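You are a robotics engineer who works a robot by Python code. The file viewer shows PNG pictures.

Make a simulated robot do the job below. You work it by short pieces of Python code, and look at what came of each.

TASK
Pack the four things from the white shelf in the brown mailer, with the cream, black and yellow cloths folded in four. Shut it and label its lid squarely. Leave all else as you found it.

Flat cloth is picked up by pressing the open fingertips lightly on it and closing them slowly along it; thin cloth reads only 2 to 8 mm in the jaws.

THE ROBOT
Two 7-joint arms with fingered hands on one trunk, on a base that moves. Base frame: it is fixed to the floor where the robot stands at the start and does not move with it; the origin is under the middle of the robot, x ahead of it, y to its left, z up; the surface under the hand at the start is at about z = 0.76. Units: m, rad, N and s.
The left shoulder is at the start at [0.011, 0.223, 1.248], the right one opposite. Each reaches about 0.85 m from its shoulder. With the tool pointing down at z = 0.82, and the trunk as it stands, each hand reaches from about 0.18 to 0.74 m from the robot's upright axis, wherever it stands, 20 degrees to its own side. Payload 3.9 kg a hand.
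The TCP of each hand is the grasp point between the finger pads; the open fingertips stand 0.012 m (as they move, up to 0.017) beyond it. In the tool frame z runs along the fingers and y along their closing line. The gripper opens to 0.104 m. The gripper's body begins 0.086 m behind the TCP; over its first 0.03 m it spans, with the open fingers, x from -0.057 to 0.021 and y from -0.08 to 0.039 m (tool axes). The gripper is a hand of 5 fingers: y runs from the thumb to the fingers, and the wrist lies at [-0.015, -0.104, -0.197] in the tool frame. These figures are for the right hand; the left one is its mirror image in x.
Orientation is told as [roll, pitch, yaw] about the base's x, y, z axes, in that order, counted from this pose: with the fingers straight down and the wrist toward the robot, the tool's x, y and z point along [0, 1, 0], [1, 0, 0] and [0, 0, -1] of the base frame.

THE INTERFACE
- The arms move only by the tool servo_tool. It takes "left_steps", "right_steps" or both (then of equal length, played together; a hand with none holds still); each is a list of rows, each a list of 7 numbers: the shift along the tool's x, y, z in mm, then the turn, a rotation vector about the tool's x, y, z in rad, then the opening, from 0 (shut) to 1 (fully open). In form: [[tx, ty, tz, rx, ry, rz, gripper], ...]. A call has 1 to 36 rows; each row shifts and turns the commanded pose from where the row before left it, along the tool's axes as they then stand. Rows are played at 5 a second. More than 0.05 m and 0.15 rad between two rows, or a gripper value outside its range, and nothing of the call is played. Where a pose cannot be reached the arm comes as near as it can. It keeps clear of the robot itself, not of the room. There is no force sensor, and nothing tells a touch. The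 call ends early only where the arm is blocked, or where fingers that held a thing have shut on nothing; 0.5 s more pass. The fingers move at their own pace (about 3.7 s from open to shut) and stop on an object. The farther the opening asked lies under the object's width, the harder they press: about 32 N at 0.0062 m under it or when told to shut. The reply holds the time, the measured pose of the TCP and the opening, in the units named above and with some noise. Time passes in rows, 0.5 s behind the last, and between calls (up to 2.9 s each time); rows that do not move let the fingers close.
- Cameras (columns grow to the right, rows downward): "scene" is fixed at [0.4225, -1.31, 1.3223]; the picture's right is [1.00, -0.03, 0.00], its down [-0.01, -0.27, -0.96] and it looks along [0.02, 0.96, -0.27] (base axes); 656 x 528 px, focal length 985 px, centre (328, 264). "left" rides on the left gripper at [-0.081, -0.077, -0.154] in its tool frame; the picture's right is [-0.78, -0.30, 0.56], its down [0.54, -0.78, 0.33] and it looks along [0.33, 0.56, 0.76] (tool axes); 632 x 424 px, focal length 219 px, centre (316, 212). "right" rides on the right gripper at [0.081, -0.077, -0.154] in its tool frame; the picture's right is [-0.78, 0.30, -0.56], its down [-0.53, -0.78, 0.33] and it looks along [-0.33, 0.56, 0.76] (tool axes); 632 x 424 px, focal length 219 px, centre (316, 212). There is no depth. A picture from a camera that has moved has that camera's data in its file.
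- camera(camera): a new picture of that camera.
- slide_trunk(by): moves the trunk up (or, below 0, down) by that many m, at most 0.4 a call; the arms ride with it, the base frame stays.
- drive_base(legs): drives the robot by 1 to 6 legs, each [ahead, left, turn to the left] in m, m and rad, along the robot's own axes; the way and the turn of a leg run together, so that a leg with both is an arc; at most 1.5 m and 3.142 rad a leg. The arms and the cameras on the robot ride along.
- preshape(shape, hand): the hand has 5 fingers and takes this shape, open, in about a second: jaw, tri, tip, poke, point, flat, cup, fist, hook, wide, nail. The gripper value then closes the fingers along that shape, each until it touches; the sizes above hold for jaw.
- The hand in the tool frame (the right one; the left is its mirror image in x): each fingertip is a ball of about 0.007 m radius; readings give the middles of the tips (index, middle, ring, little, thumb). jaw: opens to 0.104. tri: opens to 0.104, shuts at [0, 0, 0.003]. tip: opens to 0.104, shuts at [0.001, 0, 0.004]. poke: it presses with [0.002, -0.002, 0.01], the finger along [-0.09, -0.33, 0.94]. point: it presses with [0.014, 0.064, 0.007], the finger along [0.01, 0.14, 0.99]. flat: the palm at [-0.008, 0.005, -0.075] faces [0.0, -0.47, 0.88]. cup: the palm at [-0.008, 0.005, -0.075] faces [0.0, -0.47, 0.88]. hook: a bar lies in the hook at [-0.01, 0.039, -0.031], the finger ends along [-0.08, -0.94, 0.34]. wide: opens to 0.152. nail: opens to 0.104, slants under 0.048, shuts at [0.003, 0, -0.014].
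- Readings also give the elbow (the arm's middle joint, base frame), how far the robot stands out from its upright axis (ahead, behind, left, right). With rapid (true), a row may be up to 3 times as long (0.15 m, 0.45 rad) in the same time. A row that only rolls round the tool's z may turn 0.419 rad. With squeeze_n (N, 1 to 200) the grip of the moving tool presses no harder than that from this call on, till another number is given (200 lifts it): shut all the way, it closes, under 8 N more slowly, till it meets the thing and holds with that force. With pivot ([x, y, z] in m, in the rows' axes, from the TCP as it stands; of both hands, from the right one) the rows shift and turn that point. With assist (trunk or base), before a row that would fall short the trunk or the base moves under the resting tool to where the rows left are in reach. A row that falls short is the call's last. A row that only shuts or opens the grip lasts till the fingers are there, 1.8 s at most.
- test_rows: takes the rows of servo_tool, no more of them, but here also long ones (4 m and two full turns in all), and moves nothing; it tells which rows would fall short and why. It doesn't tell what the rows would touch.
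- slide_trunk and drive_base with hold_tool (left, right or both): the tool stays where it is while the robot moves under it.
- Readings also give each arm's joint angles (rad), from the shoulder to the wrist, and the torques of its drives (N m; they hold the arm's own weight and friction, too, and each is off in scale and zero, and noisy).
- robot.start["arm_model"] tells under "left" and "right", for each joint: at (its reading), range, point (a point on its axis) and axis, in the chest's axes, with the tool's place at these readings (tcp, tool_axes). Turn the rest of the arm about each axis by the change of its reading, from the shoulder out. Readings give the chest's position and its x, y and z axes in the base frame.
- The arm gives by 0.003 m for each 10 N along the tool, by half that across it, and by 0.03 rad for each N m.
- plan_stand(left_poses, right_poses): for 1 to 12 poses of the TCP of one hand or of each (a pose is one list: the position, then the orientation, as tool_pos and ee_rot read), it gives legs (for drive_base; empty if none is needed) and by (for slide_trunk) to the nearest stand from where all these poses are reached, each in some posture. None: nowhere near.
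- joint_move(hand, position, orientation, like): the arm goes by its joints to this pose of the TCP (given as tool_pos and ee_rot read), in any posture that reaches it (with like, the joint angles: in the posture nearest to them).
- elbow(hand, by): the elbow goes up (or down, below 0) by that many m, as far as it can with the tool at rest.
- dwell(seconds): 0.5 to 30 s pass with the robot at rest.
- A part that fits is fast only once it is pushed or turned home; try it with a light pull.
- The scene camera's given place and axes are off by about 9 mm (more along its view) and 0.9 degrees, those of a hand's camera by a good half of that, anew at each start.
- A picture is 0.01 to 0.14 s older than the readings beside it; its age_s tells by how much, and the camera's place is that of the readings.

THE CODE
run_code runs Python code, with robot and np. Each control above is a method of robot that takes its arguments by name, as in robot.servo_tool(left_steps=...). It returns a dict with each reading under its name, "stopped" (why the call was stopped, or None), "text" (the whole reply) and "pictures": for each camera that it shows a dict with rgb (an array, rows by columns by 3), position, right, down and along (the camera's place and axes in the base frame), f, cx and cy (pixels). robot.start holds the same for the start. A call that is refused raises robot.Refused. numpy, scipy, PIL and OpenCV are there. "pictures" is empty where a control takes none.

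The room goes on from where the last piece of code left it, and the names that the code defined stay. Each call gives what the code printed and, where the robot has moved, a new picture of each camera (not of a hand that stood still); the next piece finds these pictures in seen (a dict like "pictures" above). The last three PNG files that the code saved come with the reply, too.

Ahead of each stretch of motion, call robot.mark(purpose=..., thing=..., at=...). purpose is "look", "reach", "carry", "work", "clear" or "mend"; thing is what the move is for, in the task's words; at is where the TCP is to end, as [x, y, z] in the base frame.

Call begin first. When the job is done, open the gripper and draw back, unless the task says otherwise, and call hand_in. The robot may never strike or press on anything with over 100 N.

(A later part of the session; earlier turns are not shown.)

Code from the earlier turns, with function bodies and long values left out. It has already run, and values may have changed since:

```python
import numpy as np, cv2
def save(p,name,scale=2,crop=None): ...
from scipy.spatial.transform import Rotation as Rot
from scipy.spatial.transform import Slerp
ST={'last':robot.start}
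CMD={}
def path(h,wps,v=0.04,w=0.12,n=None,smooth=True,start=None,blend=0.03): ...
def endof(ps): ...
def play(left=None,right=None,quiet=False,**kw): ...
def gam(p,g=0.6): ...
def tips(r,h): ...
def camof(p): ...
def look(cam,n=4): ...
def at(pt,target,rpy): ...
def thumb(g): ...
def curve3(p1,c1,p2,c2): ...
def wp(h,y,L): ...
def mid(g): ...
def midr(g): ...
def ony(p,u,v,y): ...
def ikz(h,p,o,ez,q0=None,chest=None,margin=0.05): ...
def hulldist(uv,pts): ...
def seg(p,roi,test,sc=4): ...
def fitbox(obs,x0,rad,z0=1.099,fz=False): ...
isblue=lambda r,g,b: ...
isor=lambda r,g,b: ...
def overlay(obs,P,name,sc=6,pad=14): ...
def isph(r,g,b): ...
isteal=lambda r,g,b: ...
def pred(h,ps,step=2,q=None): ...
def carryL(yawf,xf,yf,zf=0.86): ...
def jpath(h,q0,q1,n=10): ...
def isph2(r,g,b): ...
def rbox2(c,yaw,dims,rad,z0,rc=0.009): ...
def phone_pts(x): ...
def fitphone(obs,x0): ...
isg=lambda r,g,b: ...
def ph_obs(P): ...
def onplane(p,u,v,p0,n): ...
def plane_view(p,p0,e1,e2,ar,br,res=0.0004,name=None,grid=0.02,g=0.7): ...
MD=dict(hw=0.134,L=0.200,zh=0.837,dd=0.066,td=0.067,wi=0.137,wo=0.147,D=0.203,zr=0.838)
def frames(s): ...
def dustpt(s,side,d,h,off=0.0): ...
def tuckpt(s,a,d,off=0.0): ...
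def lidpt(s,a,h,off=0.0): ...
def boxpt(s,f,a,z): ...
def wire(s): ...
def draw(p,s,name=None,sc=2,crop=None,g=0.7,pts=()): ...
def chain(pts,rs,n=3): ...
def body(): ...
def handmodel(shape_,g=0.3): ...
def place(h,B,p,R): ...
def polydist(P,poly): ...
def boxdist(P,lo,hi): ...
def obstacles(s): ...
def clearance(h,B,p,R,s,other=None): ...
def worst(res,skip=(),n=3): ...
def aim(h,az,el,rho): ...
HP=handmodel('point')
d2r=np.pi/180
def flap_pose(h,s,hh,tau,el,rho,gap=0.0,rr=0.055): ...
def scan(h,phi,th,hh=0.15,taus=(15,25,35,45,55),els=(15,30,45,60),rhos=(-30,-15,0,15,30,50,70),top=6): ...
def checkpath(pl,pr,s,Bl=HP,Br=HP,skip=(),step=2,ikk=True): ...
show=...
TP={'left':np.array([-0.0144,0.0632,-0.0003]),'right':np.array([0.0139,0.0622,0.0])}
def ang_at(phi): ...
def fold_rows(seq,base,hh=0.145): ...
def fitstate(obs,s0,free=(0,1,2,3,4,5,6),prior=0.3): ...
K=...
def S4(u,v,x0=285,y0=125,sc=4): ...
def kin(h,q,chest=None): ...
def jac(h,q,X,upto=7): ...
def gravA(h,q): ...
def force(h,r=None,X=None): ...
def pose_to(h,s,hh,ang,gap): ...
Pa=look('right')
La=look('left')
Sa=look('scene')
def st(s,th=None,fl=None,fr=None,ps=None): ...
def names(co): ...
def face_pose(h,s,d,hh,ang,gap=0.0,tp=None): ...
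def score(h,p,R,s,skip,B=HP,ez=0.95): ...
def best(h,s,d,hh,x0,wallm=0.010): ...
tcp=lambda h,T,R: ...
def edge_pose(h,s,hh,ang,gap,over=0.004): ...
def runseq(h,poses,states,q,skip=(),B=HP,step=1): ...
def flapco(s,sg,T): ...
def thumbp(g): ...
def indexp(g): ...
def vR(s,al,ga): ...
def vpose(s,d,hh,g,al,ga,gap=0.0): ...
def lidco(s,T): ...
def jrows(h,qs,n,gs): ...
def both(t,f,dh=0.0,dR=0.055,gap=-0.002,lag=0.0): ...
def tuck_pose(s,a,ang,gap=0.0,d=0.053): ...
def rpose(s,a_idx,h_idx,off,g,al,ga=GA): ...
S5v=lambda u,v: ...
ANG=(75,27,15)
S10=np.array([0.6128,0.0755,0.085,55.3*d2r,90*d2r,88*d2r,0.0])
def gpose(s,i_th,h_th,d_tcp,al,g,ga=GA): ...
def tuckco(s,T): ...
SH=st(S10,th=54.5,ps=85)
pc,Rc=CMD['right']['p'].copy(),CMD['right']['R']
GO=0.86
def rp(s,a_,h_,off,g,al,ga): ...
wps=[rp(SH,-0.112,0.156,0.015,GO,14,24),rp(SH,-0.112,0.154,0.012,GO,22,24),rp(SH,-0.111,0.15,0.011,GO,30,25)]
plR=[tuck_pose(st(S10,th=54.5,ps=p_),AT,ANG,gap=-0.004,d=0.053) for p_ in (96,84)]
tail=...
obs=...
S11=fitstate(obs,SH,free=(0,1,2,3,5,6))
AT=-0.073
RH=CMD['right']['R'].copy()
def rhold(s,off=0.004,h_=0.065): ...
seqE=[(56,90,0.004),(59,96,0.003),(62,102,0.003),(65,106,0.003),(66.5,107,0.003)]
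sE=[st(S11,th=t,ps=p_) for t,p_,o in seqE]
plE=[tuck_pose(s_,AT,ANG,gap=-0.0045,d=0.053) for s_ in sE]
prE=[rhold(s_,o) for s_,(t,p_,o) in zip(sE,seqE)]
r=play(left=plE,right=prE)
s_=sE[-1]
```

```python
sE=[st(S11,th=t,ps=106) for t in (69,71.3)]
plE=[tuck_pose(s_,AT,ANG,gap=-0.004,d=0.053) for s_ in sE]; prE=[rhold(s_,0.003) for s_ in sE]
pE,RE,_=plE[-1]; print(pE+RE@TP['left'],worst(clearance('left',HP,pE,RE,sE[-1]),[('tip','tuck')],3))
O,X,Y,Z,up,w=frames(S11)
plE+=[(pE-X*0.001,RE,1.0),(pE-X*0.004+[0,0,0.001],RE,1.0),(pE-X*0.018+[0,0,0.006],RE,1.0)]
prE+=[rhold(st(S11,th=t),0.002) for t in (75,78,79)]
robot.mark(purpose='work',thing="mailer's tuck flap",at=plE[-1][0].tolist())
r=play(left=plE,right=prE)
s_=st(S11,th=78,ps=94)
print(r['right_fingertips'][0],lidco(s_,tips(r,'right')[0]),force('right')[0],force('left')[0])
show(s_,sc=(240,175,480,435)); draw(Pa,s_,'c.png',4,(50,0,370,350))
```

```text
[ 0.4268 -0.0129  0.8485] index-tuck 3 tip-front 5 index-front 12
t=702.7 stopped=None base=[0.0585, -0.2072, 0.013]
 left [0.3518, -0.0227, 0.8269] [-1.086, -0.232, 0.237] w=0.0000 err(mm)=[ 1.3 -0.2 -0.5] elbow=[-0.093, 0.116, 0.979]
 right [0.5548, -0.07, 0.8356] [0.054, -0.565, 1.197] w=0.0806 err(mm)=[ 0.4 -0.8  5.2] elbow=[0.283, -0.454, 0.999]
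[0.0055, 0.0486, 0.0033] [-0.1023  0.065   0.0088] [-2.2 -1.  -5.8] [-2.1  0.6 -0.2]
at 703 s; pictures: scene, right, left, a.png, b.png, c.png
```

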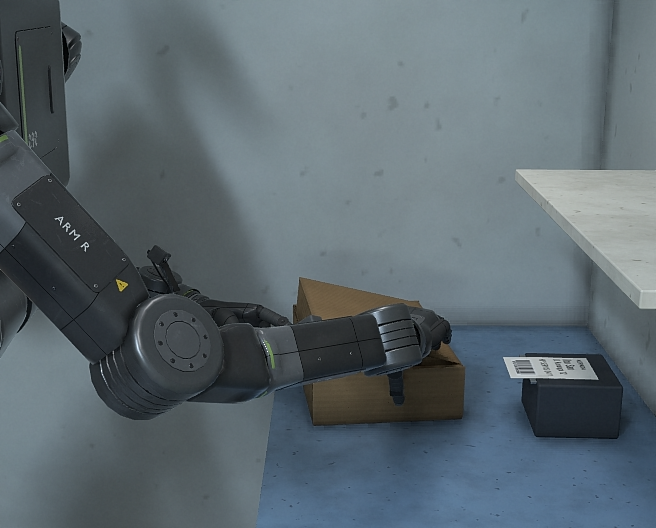

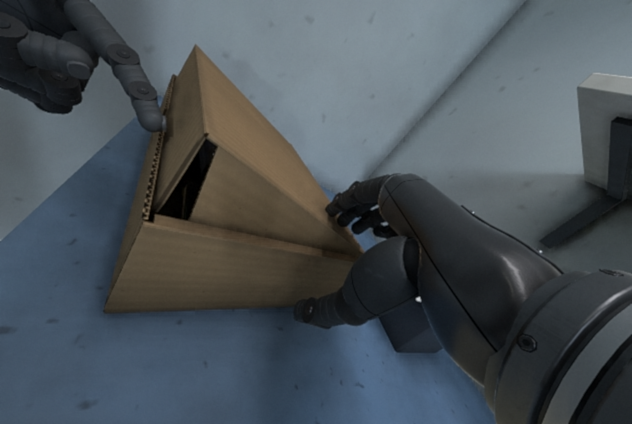

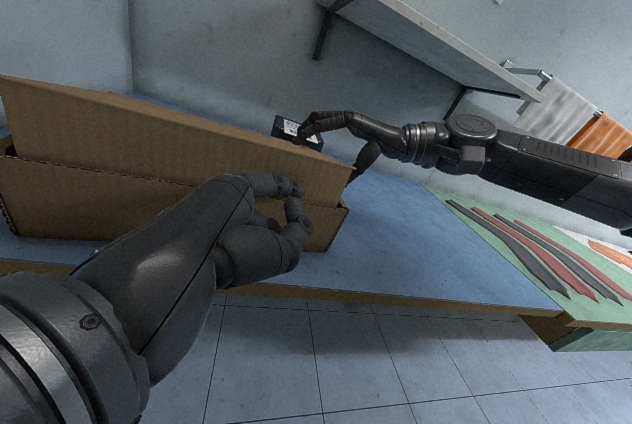

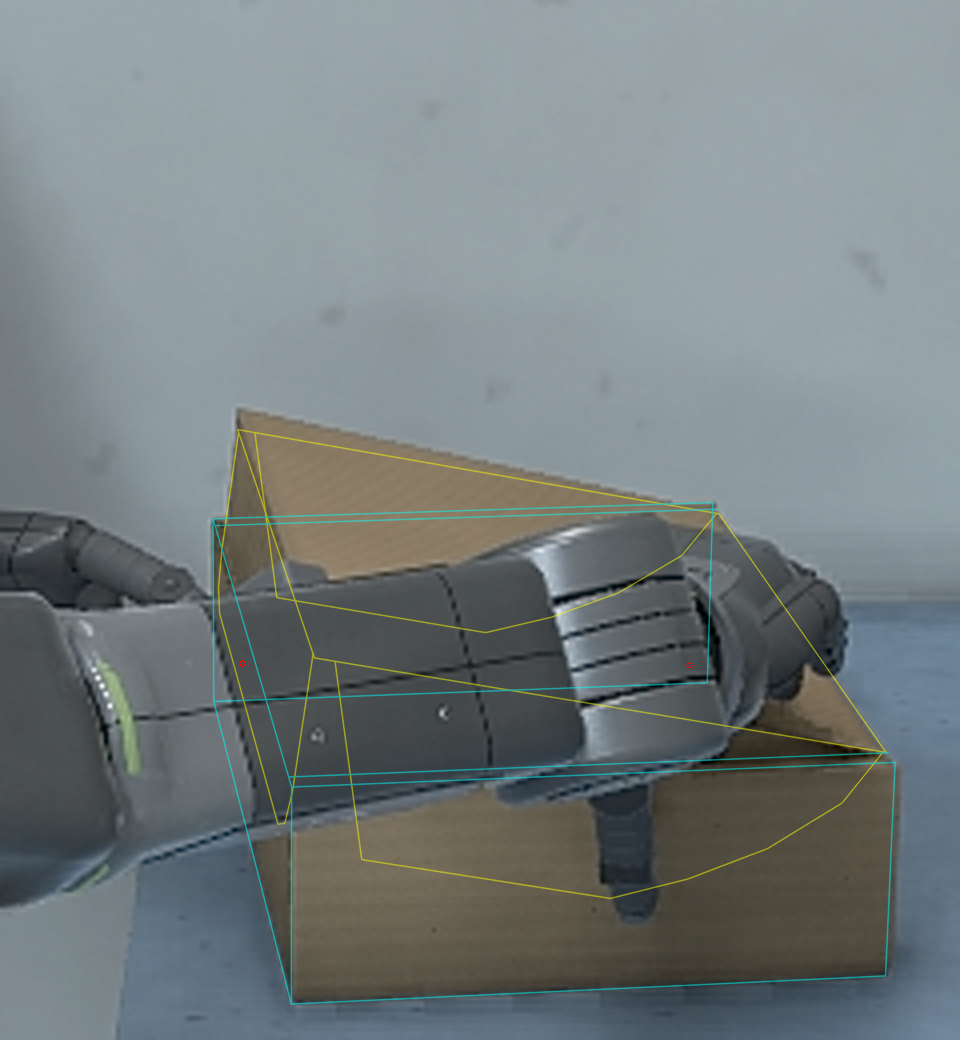

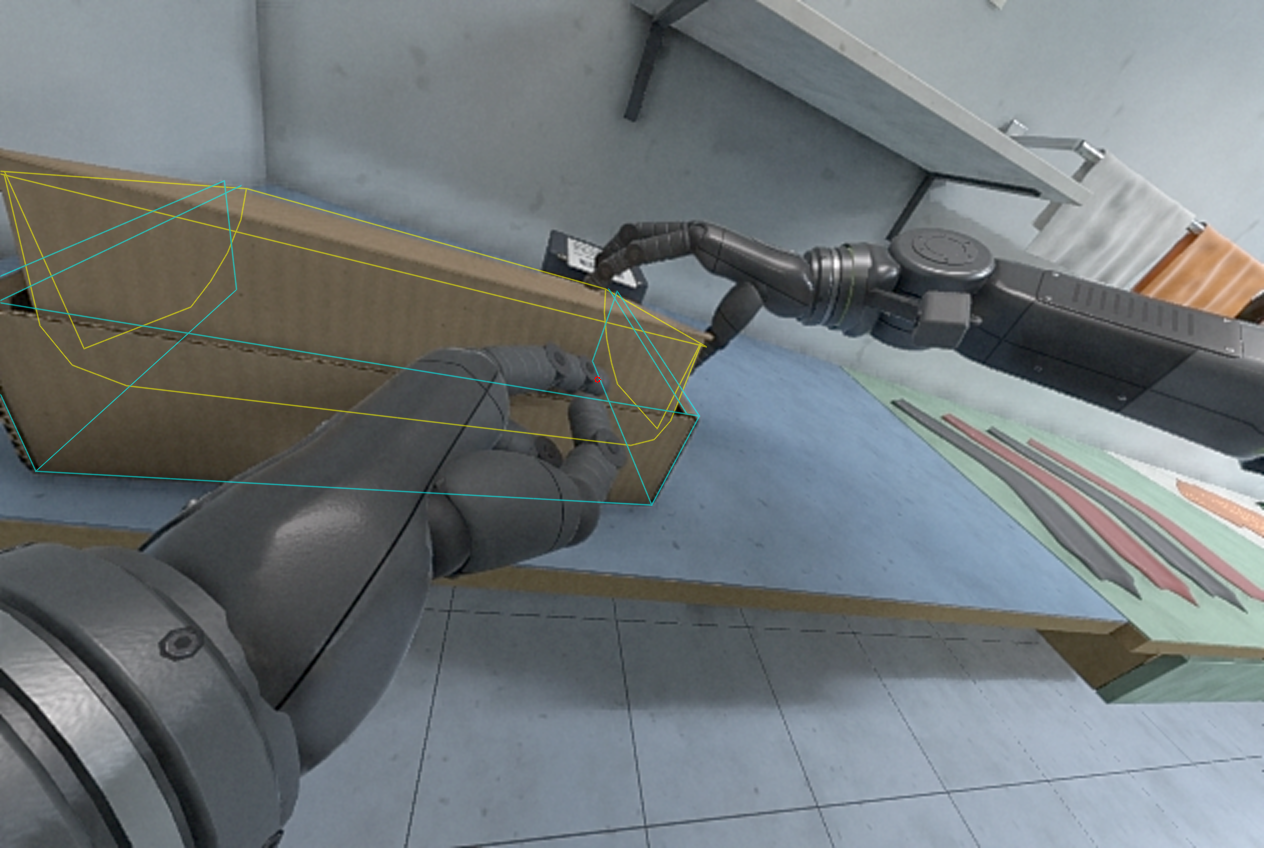

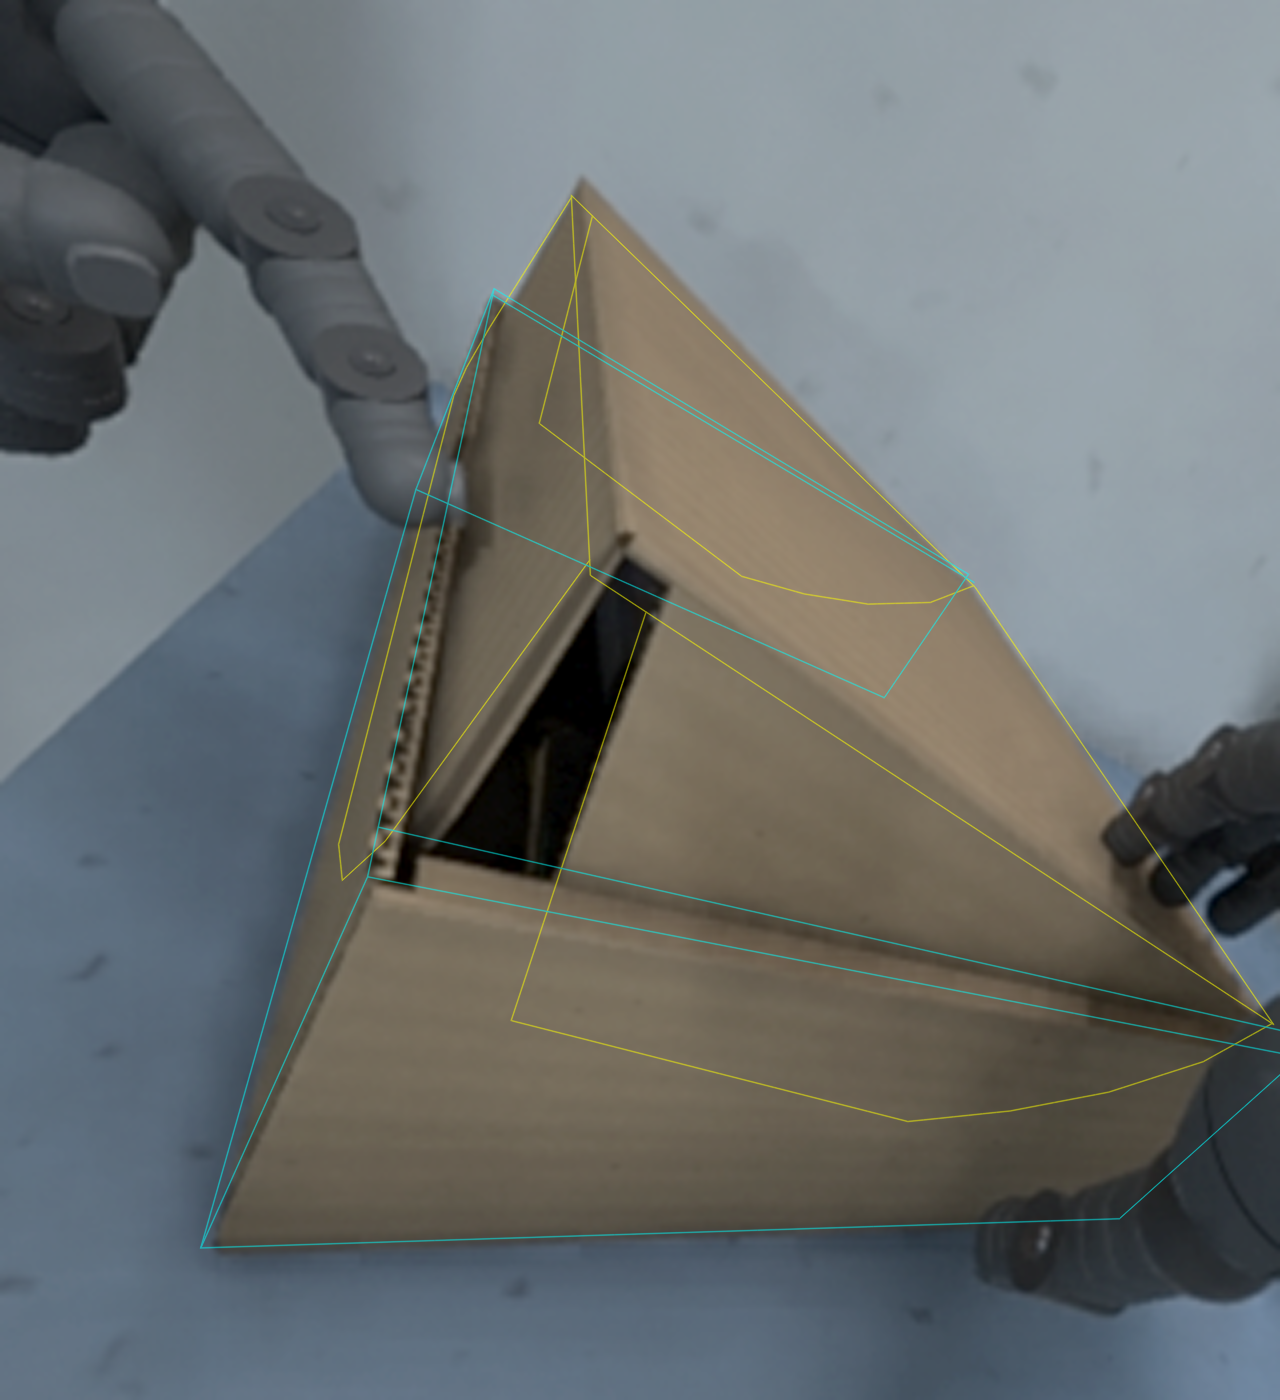

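```python
S12=st(S11,th=76,ps=97)
for az,el,rho in [(-45,65,60),(-55,60,45),(-35,70,75)]:
    RP=aim('left',S12[2]+az*d2r,el*d2r,rho*d2r); print(az,el,rho,np.round(RP@[0,0.14,0.99],2))
    T1=lidpt(S12,0.0,0.178,0.028); Tn=tips(ST['last'],'left')[0]
    Rm=Slerp([0,1],Rot.from_matrix(np.array([CMD['left']['R'],RP])))(0.4).as_matrix()
    pl=path('left',[(tcp('left',Tn+[-0.008,0.02,0.055],Rm),Rm,1.0),(tcp('left',T1,RP),RP,1.0)],v=0.03,w=0.13,blend=0.01)
    qq=runseq('left',pl,[S12]*len(pl),ST['last']['left_joint angles'],step=2)
    s_=st(S12,th=90,ps=90); qq=runseq('left',[(tcp('left',lidpt(s_,0,0.178,0.003),RP),RP,1.0)],[s_],qq,skip=[('tip','lid')])
```

```text
-45 65 60 [ 0.45 -0.28 -0.85]
1 [ 0.406 -0.004  0.882] tip-tuck 13 tip-lid 16 index-tuck 21  [-0.1   0.15  1.  ] [-0.66  0.44  0.11  2.04  1.7  -0.45 -0.46]
3 [0.411 0.016 0.91 ] tip-lid 20 tip-tuck 20 index-lid 36  [-0.1   0.17  1.01] [-0.68  0.47  0.22  2.2   1.26 -0.52 -0.16]
5 [0.435 0.044 0.909] tip-lid 15 tip-tuck 18 curled-tuck 27  [-0.08  0.18  1.  ] [-0.59  0.5   0.26  2.21  1.02 -0.63 -0.1 ]
7 [0.451 0.063 0.907] tip-lid 18 thumb-lid 26 thumb-tuck 27  [-0.06  0.18  1.  ] [-0.54  0.53  0.26  2.2   0.89 -0.69 -0.1 ]
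0 [0.439 0.062 0.84 ] index-lid 11 thumb-front 12 curled-lid 12  [-0.07  0.18  1.  ] [-0.57  0.52  0.15  2.03  0.96 -0.47 -0.27]
-55 60 45 [ 0.45 -0.37 -0.81]
1 [ 0.406 -0.002  0.887] tip-tuck 14 tip-lid 16 index-tuck 23  [-0.11  0.16  1.  ] [-0.67  0.44  0.11  2.06  1.67 -0.43 -0.42]
3 [0.418 0.024 0.91 ] tip-lid 16 tip-tuck 16 index-lid 32  [-0.1   0.17  1.01] [-0.66  0.47  0.22  2.19  1.24 -0.53 -0.11]
5 [0.445 0.055 0.908] tip-lid 17 curled-lid 21 curled-tuck 21  [-0.08  0.17  1.  ] [-0.57  0.5   0.26  2.18  1.02 -0.63 -0.05]
6 [0.451 0.063 0.907] tip-lid 18 curled-lid 20 curled-tuck 21  [-0.07  0.18  1.  ] [-0.55  0.51  0.27  2.18  0.97 -0.65 -0.05]
0 [0.439 0.062 0.84 ] curled-front 7 curled-tuck 8 curled-lid 8  [-0.08  0.18  1.  ] [-0.58  0.51  0.15  2.    1.09 -0.45 -0.25]
-35 70 75 [ 0.42 -0.2  -0.88]
1 [ 0.407 -0.005  0.879] tip-tuck 12 tip-lid 16 index-tuck 20  [-0.1   0.15  1.  ] [-0.65  0.44  0.11  2.03  1.71 -0.46 -0.47]
3 [0.406 0.01  0.91 ] tip-tuck 23 tip-lid 24 index-tuck 39  [-0.1   0.17  1.01] [-0.69  0.49  0.21  2.21  1.28 -0.53 -0.17]
5 [0.427 0.034 0.91 ] tip-lid 14 tip-tuck 16 curled-tuck 33  [-0.08  0.18  1.01] [-0.61  0.53  0.25  2.23  1.04 -0.65 -0.1 ]
7 [0.446 0.057 0.908] tip-lid 17 tip-tuck 24 thumb-lid 30  [-0.06  0.2   1.  ] [-0.53  0.57  0.25  2.23  0.86 -0.74 -0.1 ]
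8 [0.451 0.063 0.907] tip-lid 18 thumb-lid 27 tip-tuck 28  [-0.05  0.2   1.  ] [-0.51  0.59  0.25  2.23  0.82 -0.75 -0.11]
0 [0.439 0.062 0.84 ] index-lid 12 thumb-front 13 thumb-lid 13  [-0.07  0.19  1.  ] [-0.55  0.56  0.14  2.07  0.84 -0.55 -0.25]
at 703 s; pictures: none, as the robot has not moved
```

```python
RP=aim('left',S12[2]-38*d2r,78*d2r,75*d2r)
T1=lidpt(S12,0.0,0.178,0.024); Tn=tips(ST['last'],'left')[0]
Rm=Slerp([0,1],Rot.from_matrix(np.array([CMD['left']['R'],RP])))(0.4).as_matrix()
pl=path('left',[(tcp('left',Tn+[-0.008,0.02,0.058],Rm),Rm,1.0),(tcp('left',T1,RP),RP,1.0)],v=0.03,w=0.13,blend=0.01)
pd=[(tcp('left',lidpt(st(S12,th=t),0,0.178,o),RP),RP,1.0) for t,o in ((76.5,0.011),(80,0.008),(84,0.007),(87.5,0.007),(90,0.007))]
qq=runseq('left',pl+pd,[S12]*len(pl)+[st(S12,th=t,ps=92) for t in (76.5,80,84,87.5,90)],ST['last']['left_joint angles'],skip=[('tip','lid')],step=3)
robot.mark(purpose='reach',thing="mailer's lid",at=pl[-1][0].tolist())
r=play(left=pl,quiet=True)
robot.mark(purpose='work',thing="mailer's lid",at=pd[-1][0].tolist())
r=play(left=pd)
s_=st(S12,th=90,ps=90)
print(r['left_fingertips'][0],lidco(s_,tips(r,'left')[0]),force('right')[0],force('left')[0])
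show(s_,sc=(240,225,480,435)); draw(Pa,s_,'c.png',4,(50,0,370,350))
```

```text
2 [ 0.405 -0.     0.894] tip-tuck 16 index-tuck 27 index-lid 28  [-0.1   0.18  1.01] [-0.67  0.51  0.14  2.12  1.47 -0.48 -0.24]
5 [0.421 0.026 0.911] tip-tuck 17 index-lid 35 index-tuck 36  [-0.07  0.2   1.02] [-0.61  0.6   0.24  2.25  1.06 -0.7  -0.  ]
8 [0.446 0.058 0.905] tip-tuck 22 thumb-lid 30 thumb-tuck 31  [-0.03  0.23  1.02] [-0.47  0.71  0.21  2.24  0.84 -0.88  0.01]
11 [0.443 0.062 0.876] tip-tuck 16 thumb-lid 16 thumb-tuck 17  [-0.03  0.23  1.02] [-0.48  0.7   0.17  2.19  0.78 -0.82 -0.04]
14 [0.439 0.062 0.844] tip-tuck 16 index-lid 18 tip-front 18  [-0.04  0.22  1.01] [-0.49  0.67  0.12  2.12  0.77 -0.74 -0.1 ]
t=707.3 stopped=None base=[0.0585, -0.2072, 0.013]
 left [0.3854, 0.0929, 0.8304] [-0.056, -0.211, -0.297] w=0.0000 err(mm)=[ 1.2 -0.5  0.2] elbow=[-0.032, 0.245, 1.034]
[-0.0138, 0.0642, -0.0003] [-0.0005  0.1759  0.0079] [ 0.1 -1.7  1.9] [ 3.2 -1.7 -4.7]
at 707 s; pictures: scene, right, left, a.png, b.png, c.png
```

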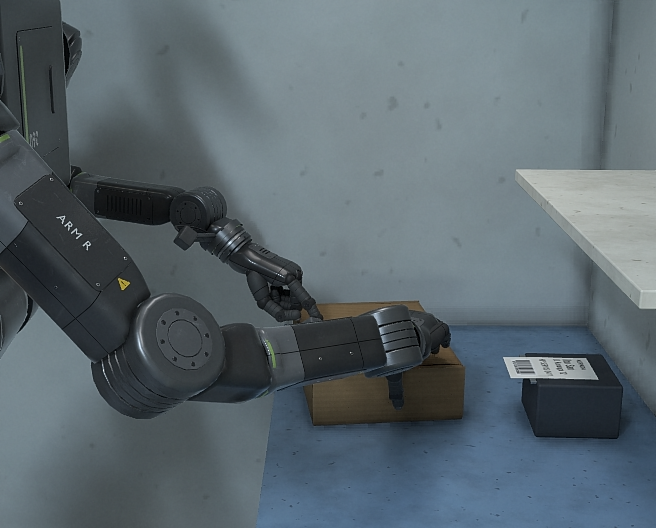

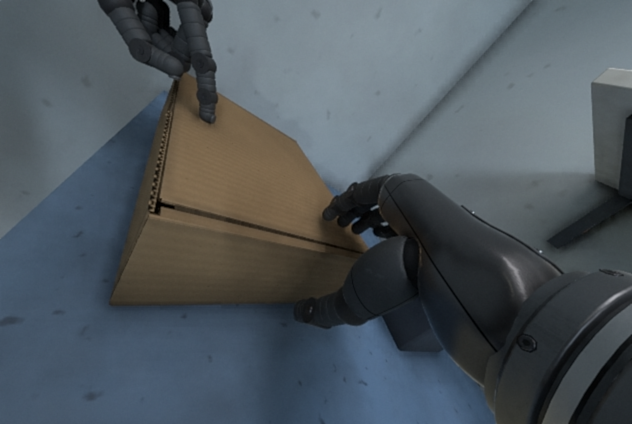

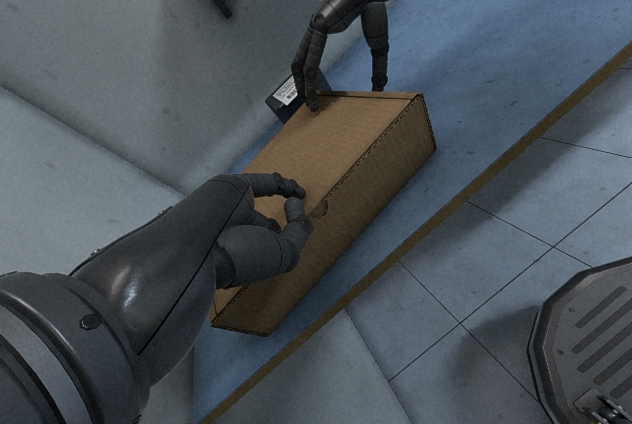

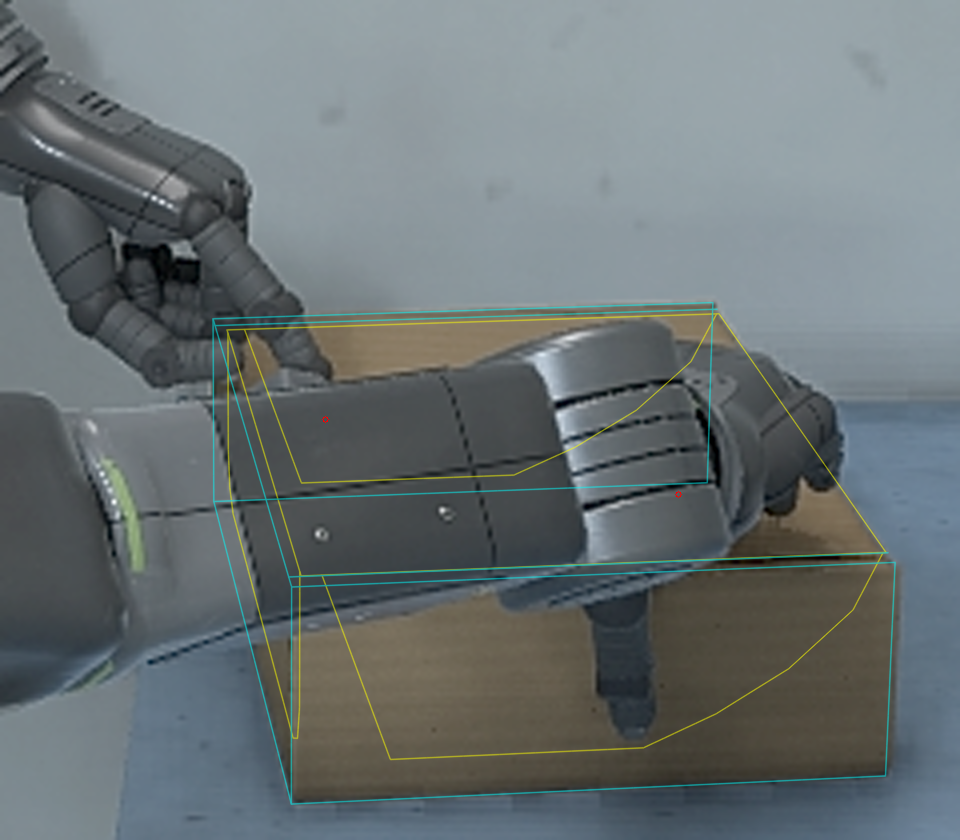

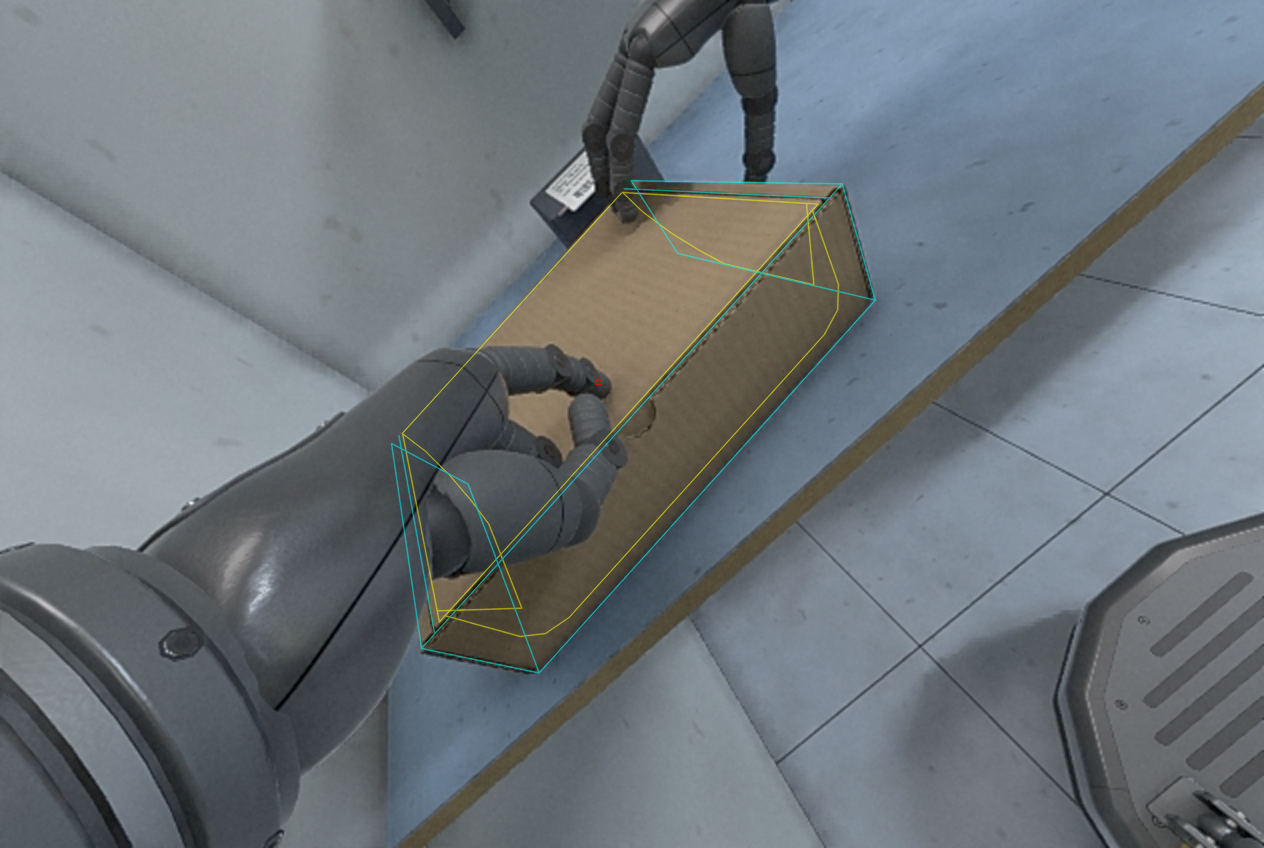

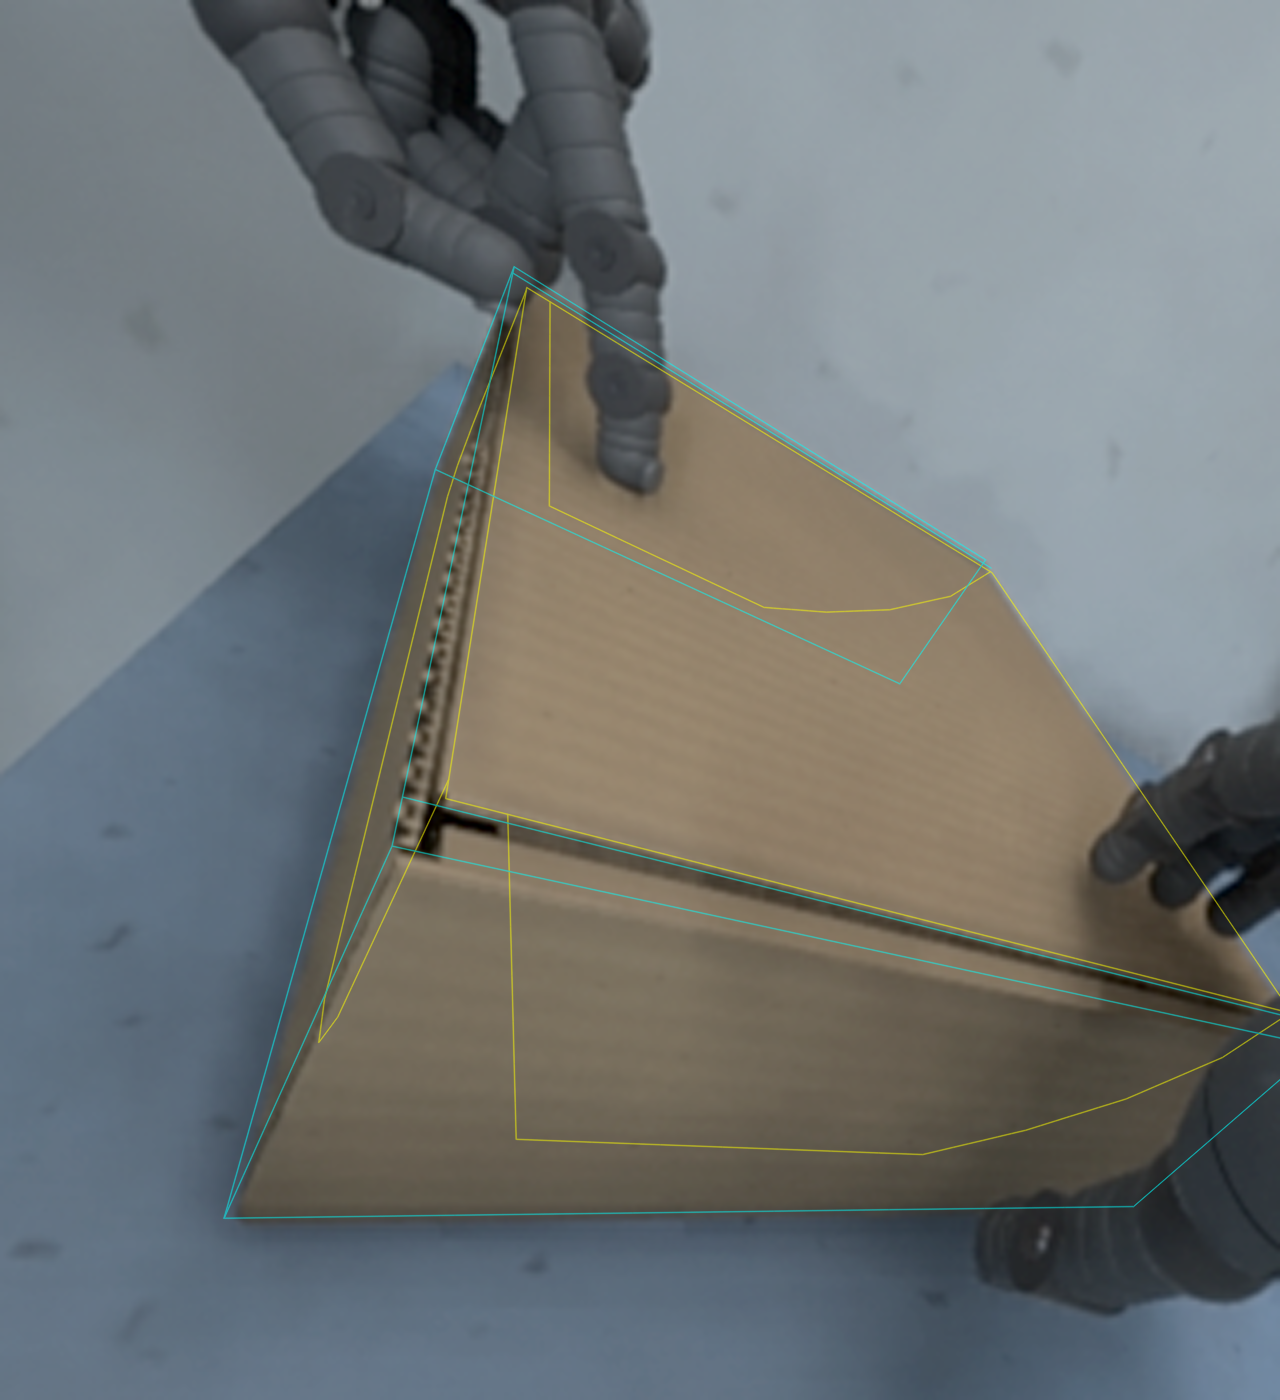

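```python
import inspect
Sa=look('scene');La=look('left');Ra=look('right')
save(gam(Sa,0.8),'a.png',2)
save(gam(La,0.8),'b.png',2)
save(gam(Ra,0.8),'c.png',2)
print(ST['last']['text'][:3000])
```

```text
<lambda> (h, T, R)
time: 707.3
left_tool_pos: [0.3854, 0.0929, 0.8304]
left_ee_rot: [-0.056, -0.211, -0.297]
left_gripper_width: 0.0
left_shape: point
left_fingertips: [[-0.0138, 0.0642, -0.0003], [0.0088, -0.0078, -0.0569], [0.025, -0.0103, -0.0629], [0.037, -0.0107, -0.0667], [-0.0177, 0.0313, -0.027]]
left_joint angles: [-0.506, 0.777, 0.056, 2.124, 0.719, -0.656, 0.037]
left_joint torques: [0.41, 6.58, 3.29, 3.6, 0.07, 0.59, 0.02]
left_elbow: [-0.032, 0.245, 1.034]
right_tool_pos: [0.5538, -0.0698, 0.8301]
right_ee_rot: [0.051, -0.55, 1.206]
right_gripper_width: 0.079
right_shape: jaw
right_fingertips: [[0.0069, 0.0433, 0.004], [-0.0114, 0.0454, 0.0034], [-0.0282, 0.0456, -0.0002], [-0.043, 0.0479, -0.0135], [-0.0001, -0.0471, 0.0022]]
right_joint angles: [0.681, 0.124, -0.984, 1.077, 1.674, -0.539, -1.134]
right_joint torques: [16.1, -2.77, 4.86, 5.75, 0.48, 0.39, -0.13]
right_elbow: [0.283, -0.453, 0.999]
left joints allow a turn about the tool's z of: [3.665, -1.222]
trunk travel left (down, up): [-0.361, 0.031]
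robot x, y, heading: [0.0585, -0.2072, 0.013]
stands out: [0.56, 0.33, 0.53, 0.33]
chest position: [0.0273, -0.2062, 1.2469]
chest axes: [[1.0, 0.0076, -0.0039], [-0.0076, 1.0, -0.0016], [0.0039, 0.0016, 1.0]]
at 707 s; pictures: a.png, b.png, c.png
```

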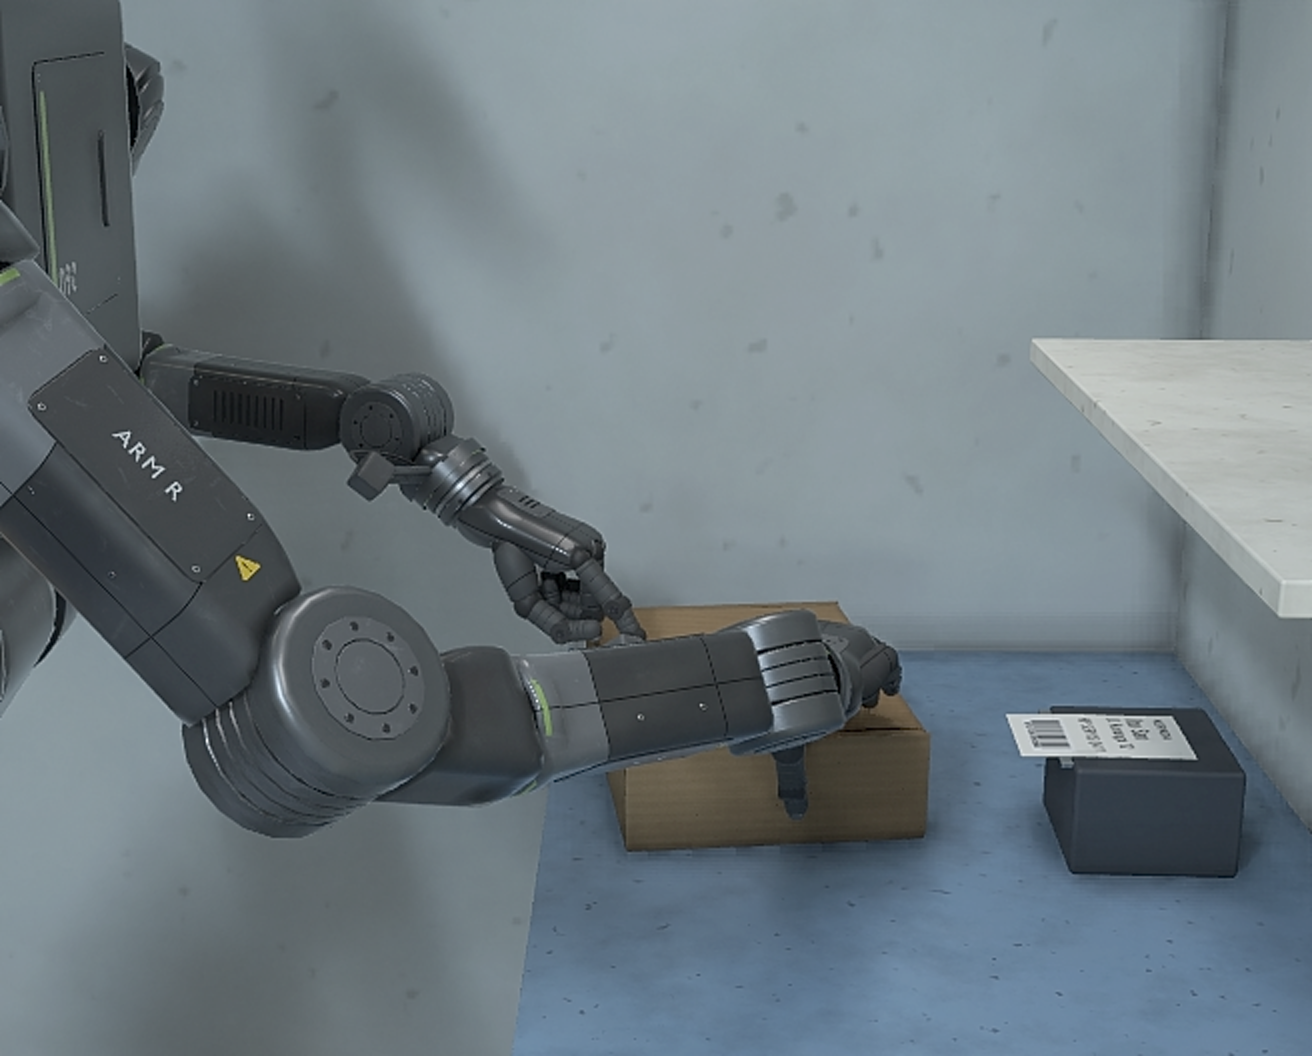

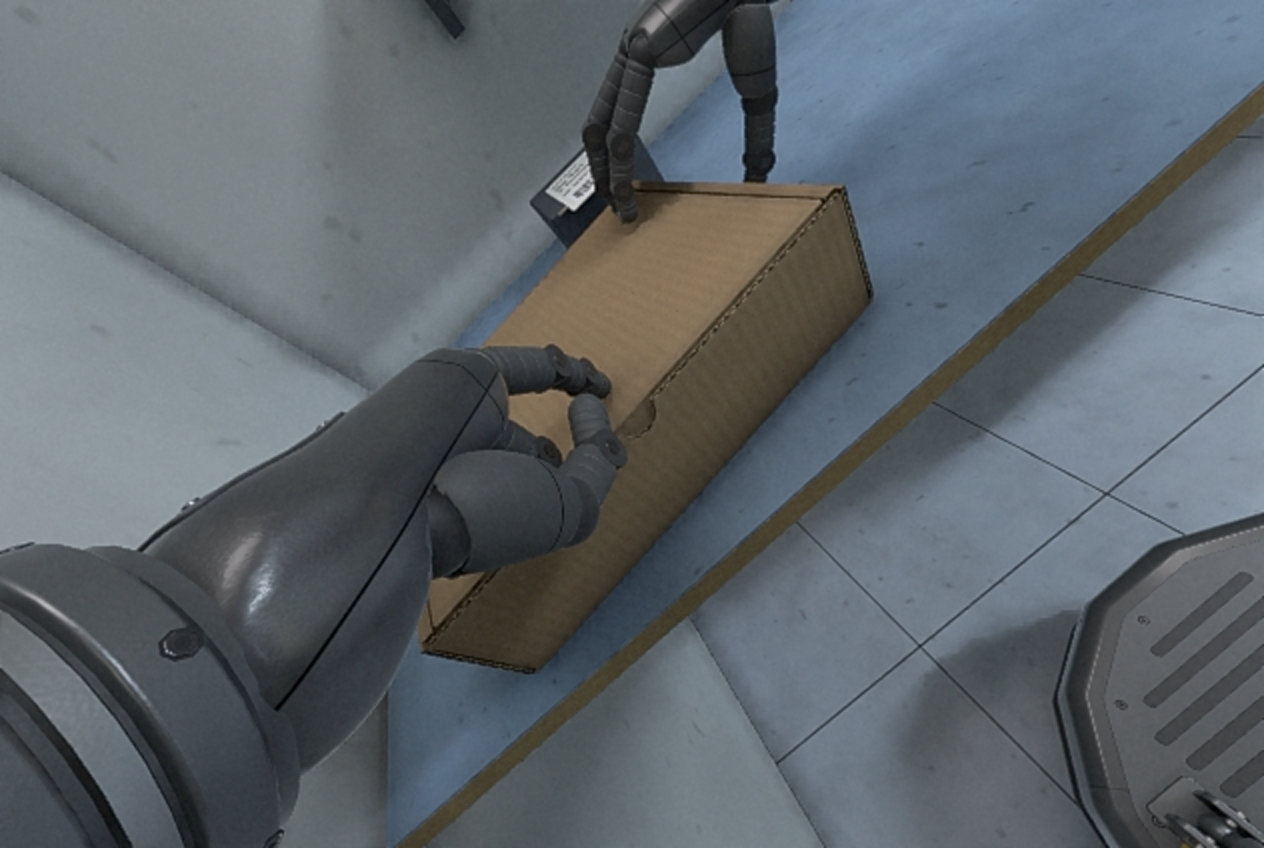

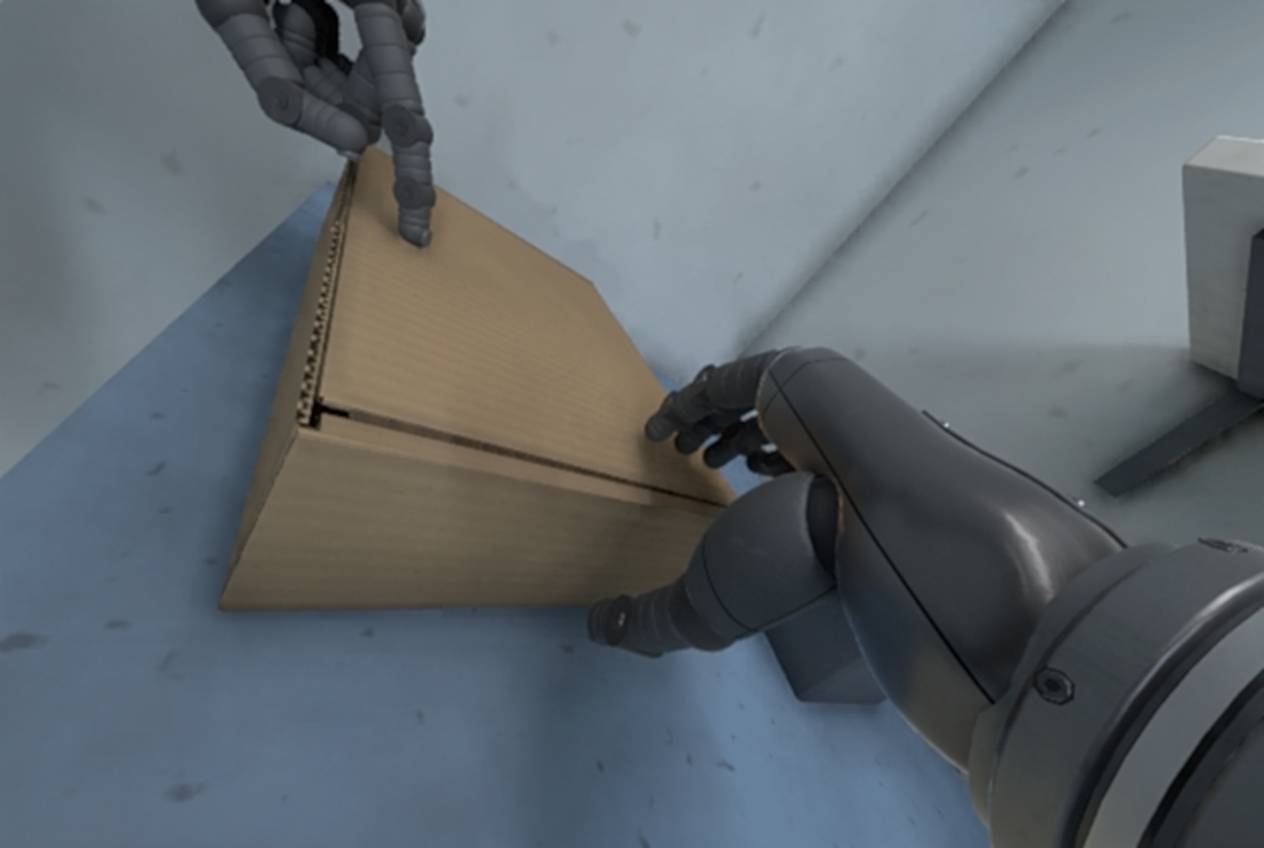

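```python
p0,R0_,g0=CMD['left'] if isinstance(CMD['left'],(tuple,list)) else (None,None,None)
print(CMD['left'])
print(force('left'))
```

```text
{'p': array([0.3842, 0.0934, 0.8302]), 'R': array([[ 0.3002,  0.9375,  0.176 ],
       [ 0.9524, -0.2841, -0.1107],
       [-0.0538,  0.2008, -0.9781]]), 'g': 1.0}
(array([ 3.2, -1.7, -4.7]), array([-1.92,  0.55, -0.1 , -0.7 ,  0.12,  0.37,  0.07]))
at 707 s; pictures: none, as the robot has not moved
```

```python
pL=CMD['left']['p'].copy()
robot.mark(purpose="work",thing="mailer's lid",at=list(map(float,pL+[0,0,-0.002])))
L=path('left',[(pL+[0,0,-0.002],None,1.0)],n=2)
r=play(left=L,quiet=True)
print(force('left'), tips(r,'left')[0])
robot.mark(purpose="clear",thing="mailer's lid",at=list(map(float,pL+[0,0,0.03])))
L=path('left',[(pL+[0,0,0.03],None,1.0)],n=5)
r=play(left=L,quiet=True)
print(force('left'), tips(r,'left')[0], r['left_elbow'])
Sa=look('scene');La=look('left');Ra=look('right')
save(gam(Sa,0.8),'a.png',4,crop=(270,270,640,460))
save(gam(La,0.8),'b.png',2)
save(gam(Ra,0.8),'c.png',2)
```

```text
(array([ 4.7, -2.4, -6.6]), array([-1.45,  0.76, -0.09, -0.66,  0.15,  0.3 ,  0.05])) [0.4407 0.061  0.8428]
(array([ 1.6, -0.7, -1.3]), array([-1.86,  1.28, -0.  , -0.66,  0.17,  0.31,  0.14])) [0.4391 0.0622 0.8722] [-0.031, 0.254, 1.0439]
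at 710 s; pictures: scene, left, a.png, b.png, c.png
```

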